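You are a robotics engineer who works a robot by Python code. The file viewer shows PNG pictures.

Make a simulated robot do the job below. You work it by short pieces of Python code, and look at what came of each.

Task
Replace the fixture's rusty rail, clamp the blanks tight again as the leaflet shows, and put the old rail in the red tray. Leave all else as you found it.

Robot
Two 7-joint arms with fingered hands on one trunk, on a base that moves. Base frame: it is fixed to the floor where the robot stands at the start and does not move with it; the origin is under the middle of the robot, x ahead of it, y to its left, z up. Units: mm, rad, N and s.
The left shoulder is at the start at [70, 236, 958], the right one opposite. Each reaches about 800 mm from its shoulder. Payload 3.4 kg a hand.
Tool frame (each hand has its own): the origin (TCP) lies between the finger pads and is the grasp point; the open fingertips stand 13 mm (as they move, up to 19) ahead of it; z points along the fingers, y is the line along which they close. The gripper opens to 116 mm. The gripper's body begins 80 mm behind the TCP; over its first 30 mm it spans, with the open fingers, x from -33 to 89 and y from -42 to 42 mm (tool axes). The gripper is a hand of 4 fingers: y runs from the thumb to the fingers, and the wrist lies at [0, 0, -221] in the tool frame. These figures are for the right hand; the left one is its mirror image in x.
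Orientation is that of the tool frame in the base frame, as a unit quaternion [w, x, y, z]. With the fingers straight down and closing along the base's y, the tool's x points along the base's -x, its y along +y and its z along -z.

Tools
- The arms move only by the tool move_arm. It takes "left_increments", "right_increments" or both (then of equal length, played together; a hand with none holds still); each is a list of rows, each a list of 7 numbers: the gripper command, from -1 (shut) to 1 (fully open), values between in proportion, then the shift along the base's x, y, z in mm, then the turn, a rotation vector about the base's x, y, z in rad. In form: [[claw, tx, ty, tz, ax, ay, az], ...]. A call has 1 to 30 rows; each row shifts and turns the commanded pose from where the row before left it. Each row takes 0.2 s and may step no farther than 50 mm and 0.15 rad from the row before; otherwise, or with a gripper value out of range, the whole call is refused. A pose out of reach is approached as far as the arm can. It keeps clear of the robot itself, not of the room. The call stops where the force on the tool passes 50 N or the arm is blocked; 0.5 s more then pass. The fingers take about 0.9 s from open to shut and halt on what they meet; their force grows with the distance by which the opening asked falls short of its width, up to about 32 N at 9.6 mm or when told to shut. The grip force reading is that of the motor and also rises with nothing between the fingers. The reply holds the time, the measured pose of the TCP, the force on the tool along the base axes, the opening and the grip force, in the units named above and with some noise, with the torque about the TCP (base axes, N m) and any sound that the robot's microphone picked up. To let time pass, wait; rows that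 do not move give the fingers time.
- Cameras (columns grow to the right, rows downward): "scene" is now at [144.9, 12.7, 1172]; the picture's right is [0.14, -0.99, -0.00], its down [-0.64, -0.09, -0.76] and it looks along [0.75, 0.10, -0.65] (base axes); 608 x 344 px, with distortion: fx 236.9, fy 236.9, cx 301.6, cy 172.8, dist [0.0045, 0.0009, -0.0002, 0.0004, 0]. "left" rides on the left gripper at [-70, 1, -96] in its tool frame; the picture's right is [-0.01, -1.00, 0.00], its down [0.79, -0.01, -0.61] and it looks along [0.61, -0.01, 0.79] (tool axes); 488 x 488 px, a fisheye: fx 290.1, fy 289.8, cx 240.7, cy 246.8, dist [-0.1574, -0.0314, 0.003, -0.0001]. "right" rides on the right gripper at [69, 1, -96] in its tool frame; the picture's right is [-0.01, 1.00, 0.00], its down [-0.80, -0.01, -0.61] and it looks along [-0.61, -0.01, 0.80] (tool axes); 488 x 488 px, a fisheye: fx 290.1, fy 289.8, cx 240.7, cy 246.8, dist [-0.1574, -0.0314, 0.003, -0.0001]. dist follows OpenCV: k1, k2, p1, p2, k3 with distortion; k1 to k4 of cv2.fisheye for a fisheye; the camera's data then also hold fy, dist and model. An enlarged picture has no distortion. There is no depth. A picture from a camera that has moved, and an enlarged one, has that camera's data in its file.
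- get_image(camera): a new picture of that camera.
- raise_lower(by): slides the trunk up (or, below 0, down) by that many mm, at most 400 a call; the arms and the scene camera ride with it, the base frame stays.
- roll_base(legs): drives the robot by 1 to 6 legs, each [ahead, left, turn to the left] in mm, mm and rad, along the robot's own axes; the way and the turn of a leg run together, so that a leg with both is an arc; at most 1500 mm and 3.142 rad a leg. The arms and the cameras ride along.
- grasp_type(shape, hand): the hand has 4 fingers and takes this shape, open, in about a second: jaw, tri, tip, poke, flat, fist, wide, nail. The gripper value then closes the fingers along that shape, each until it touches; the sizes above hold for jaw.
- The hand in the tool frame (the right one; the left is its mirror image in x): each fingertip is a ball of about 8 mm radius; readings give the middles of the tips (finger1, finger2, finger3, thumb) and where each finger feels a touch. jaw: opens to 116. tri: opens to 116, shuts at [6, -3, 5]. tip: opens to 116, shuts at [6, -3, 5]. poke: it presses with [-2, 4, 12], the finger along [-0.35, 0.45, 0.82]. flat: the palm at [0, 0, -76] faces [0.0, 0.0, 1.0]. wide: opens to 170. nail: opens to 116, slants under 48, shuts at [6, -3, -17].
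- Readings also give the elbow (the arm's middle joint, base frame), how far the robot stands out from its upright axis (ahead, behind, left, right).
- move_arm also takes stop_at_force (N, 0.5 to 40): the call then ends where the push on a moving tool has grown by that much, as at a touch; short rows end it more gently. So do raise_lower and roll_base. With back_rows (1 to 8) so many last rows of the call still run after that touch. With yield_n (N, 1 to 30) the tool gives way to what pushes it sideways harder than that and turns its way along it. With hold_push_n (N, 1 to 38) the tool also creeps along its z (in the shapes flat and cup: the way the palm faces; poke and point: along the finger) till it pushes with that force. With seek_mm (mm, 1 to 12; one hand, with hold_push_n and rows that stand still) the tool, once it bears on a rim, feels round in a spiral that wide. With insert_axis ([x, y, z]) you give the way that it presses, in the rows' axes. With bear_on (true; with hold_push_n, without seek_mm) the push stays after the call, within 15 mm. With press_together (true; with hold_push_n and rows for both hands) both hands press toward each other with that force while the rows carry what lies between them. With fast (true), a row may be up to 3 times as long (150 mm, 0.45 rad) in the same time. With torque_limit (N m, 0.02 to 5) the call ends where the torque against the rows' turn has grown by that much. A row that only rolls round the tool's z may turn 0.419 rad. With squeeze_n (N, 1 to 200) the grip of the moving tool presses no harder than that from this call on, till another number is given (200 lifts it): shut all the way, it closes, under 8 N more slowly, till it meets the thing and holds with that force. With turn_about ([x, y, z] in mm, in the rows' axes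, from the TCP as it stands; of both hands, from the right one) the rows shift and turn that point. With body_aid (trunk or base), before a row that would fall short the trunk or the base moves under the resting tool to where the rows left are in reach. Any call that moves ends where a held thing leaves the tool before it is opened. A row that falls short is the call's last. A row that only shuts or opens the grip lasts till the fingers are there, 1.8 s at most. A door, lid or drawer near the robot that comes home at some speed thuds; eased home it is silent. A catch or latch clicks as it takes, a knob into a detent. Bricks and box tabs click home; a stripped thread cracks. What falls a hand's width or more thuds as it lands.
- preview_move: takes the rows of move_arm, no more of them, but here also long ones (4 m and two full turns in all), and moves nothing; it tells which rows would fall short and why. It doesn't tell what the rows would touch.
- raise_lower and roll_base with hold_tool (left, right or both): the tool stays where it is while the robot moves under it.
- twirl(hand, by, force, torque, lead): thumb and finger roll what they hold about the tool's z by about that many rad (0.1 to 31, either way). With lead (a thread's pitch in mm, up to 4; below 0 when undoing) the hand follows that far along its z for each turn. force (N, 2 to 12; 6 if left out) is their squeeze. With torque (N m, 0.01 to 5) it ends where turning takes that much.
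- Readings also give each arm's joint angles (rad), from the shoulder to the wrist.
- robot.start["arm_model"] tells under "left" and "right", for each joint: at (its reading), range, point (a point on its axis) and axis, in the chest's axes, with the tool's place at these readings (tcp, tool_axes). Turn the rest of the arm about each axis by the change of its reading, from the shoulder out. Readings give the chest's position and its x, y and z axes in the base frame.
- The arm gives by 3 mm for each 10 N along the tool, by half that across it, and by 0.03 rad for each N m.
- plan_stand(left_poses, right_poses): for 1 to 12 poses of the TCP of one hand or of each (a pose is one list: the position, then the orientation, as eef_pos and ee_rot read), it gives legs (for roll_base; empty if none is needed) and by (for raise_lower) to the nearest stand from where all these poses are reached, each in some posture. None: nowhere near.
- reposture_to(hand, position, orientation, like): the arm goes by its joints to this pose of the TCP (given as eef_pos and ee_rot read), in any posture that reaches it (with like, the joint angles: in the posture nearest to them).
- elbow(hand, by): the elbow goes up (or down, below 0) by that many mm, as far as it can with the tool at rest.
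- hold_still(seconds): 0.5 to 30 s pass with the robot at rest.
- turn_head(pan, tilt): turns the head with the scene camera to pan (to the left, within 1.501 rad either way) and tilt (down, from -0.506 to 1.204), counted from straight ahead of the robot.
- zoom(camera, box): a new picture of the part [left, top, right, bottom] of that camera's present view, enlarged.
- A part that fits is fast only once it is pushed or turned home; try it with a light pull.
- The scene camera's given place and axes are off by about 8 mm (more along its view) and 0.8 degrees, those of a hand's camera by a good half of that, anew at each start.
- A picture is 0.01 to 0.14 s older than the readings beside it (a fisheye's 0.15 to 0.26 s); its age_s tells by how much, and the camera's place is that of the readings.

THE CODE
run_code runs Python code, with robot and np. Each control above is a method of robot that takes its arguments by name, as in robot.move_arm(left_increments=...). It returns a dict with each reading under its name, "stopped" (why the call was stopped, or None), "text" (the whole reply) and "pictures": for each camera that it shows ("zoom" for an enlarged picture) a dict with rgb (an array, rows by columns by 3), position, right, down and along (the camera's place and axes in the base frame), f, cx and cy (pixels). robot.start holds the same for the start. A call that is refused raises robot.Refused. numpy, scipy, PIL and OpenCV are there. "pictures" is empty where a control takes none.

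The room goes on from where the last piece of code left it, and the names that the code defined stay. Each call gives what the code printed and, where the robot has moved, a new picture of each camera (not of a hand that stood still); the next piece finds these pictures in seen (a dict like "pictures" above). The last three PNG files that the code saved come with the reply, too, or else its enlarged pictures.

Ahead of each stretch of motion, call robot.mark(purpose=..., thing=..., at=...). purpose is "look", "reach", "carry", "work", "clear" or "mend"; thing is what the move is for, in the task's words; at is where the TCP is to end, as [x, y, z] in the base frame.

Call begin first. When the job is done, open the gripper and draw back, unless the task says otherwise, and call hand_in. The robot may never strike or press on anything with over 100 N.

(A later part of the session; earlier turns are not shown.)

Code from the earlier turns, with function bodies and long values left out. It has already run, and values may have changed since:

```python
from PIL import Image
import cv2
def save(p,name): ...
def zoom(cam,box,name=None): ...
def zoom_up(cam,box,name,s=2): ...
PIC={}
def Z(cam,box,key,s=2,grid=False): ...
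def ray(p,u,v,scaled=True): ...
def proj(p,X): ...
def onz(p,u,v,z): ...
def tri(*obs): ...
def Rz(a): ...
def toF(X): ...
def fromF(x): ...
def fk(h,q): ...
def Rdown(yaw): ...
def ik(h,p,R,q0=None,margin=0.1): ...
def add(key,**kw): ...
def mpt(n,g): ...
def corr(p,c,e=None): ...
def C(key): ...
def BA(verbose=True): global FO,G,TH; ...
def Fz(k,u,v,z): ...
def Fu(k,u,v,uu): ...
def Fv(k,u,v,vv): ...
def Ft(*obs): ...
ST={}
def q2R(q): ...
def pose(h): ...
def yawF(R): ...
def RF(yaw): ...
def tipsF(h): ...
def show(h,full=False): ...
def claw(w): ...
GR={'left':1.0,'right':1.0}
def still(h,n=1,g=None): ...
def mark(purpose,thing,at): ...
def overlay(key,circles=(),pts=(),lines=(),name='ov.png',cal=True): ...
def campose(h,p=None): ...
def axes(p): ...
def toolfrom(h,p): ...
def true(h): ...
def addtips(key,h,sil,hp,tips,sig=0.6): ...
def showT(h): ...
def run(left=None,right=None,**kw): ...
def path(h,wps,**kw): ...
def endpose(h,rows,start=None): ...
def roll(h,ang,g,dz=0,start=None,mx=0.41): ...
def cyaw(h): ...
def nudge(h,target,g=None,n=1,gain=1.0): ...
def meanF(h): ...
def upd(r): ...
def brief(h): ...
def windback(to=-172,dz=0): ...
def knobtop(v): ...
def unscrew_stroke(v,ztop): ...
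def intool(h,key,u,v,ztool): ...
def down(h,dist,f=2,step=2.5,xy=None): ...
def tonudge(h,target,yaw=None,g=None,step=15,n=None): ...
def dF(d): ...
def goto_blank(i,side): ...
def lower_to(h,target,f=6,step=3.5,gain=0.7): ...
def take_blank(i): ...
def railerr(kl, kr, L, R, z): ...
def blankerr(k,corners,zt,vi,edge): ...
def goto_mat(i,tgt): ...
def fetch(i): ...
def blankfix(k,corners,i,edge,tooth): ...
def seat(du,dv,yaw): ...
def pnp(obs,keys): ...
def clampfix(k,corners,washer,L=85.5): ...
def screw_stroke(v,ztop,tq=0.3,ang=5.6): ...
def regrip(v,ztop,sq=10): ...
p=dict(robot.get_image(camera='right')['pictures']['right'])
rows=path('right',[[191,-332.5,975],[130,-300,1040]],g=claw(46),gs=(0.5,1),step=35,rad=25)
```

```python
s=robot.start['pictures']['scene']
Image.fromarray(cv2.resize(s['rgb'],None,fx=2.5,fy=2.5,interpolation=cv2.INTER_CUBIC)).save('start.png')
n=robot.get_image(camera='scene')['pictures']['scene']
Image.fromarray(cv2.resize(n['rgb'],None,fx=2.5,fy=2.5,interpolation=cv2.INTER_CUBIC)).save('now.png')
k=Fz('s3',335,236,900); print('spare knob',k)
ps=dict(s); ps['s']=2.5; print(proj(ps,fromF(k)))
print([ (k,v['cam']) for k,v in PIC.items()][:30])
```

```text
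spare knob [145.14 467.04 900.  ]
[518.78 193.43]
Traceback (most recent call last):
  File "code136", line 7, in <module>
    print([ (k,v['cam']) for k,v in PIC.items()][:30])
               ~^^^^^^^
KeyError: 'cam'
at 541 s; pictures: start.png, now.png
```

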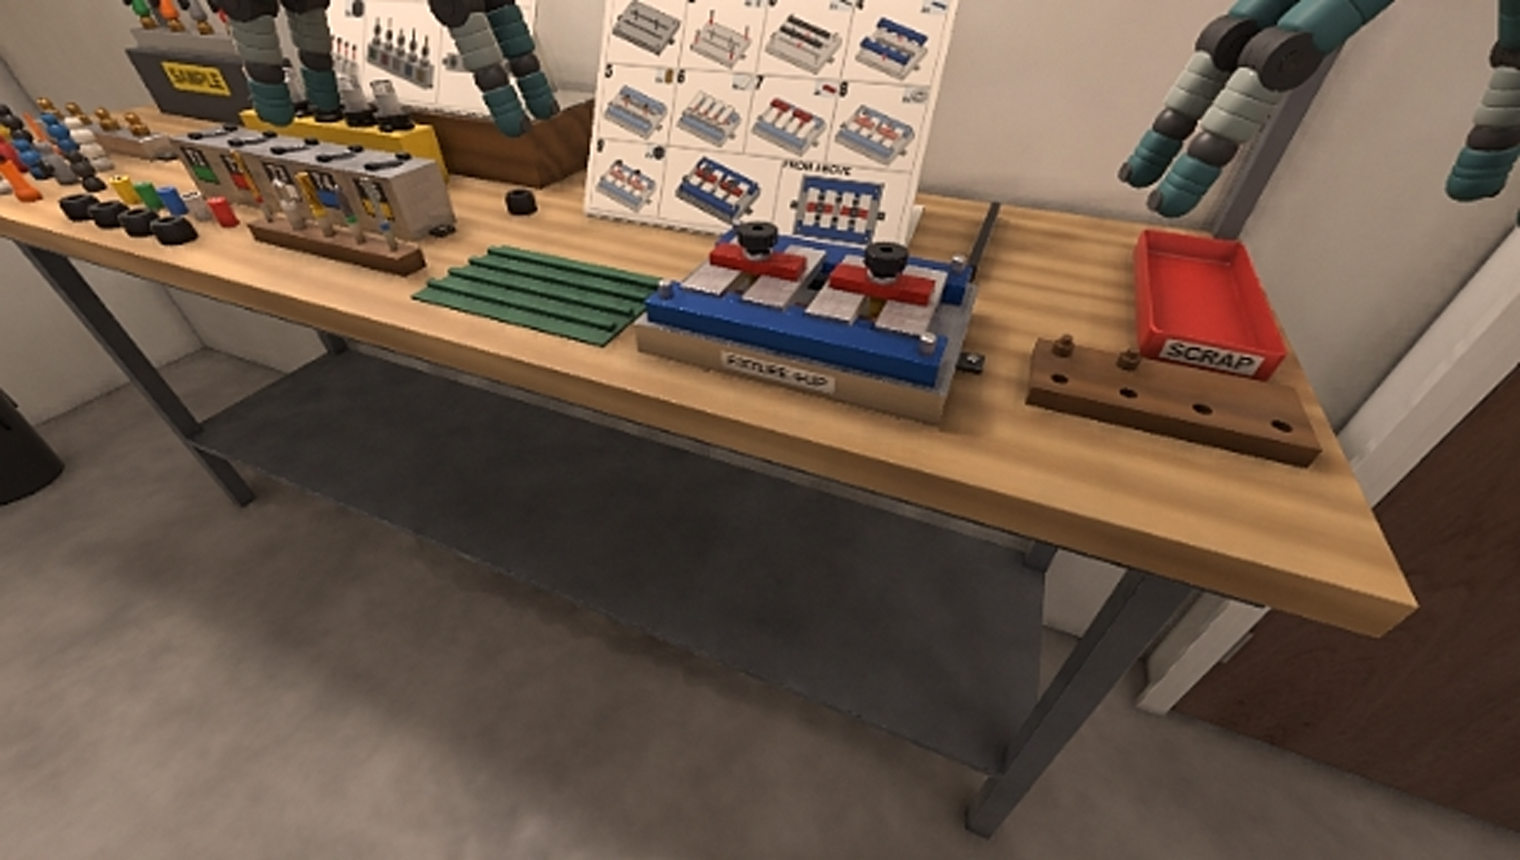

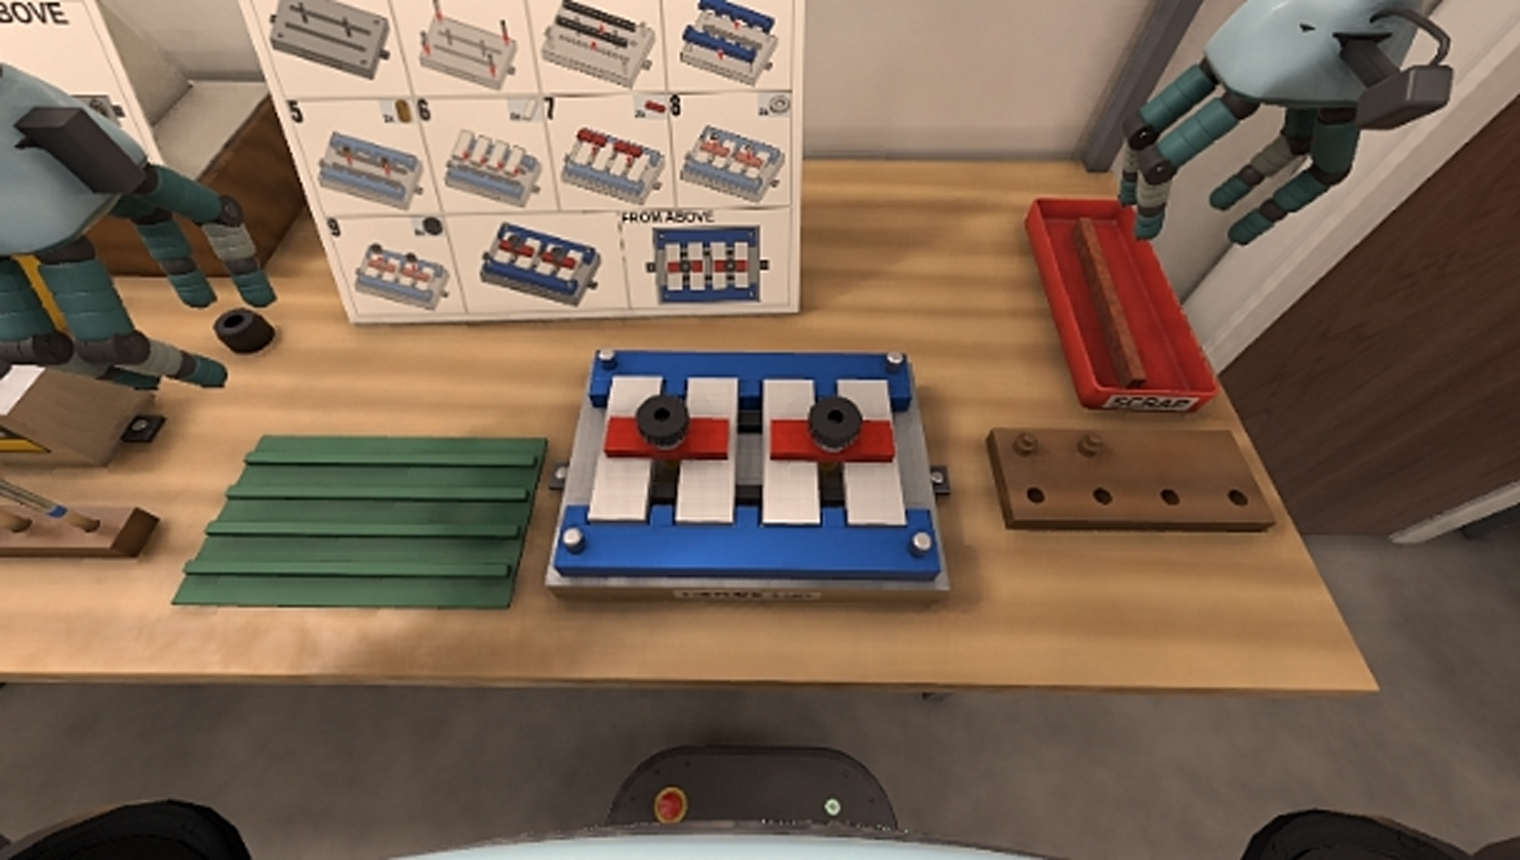

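Request:
hand_in()

```text
Handed in.
```

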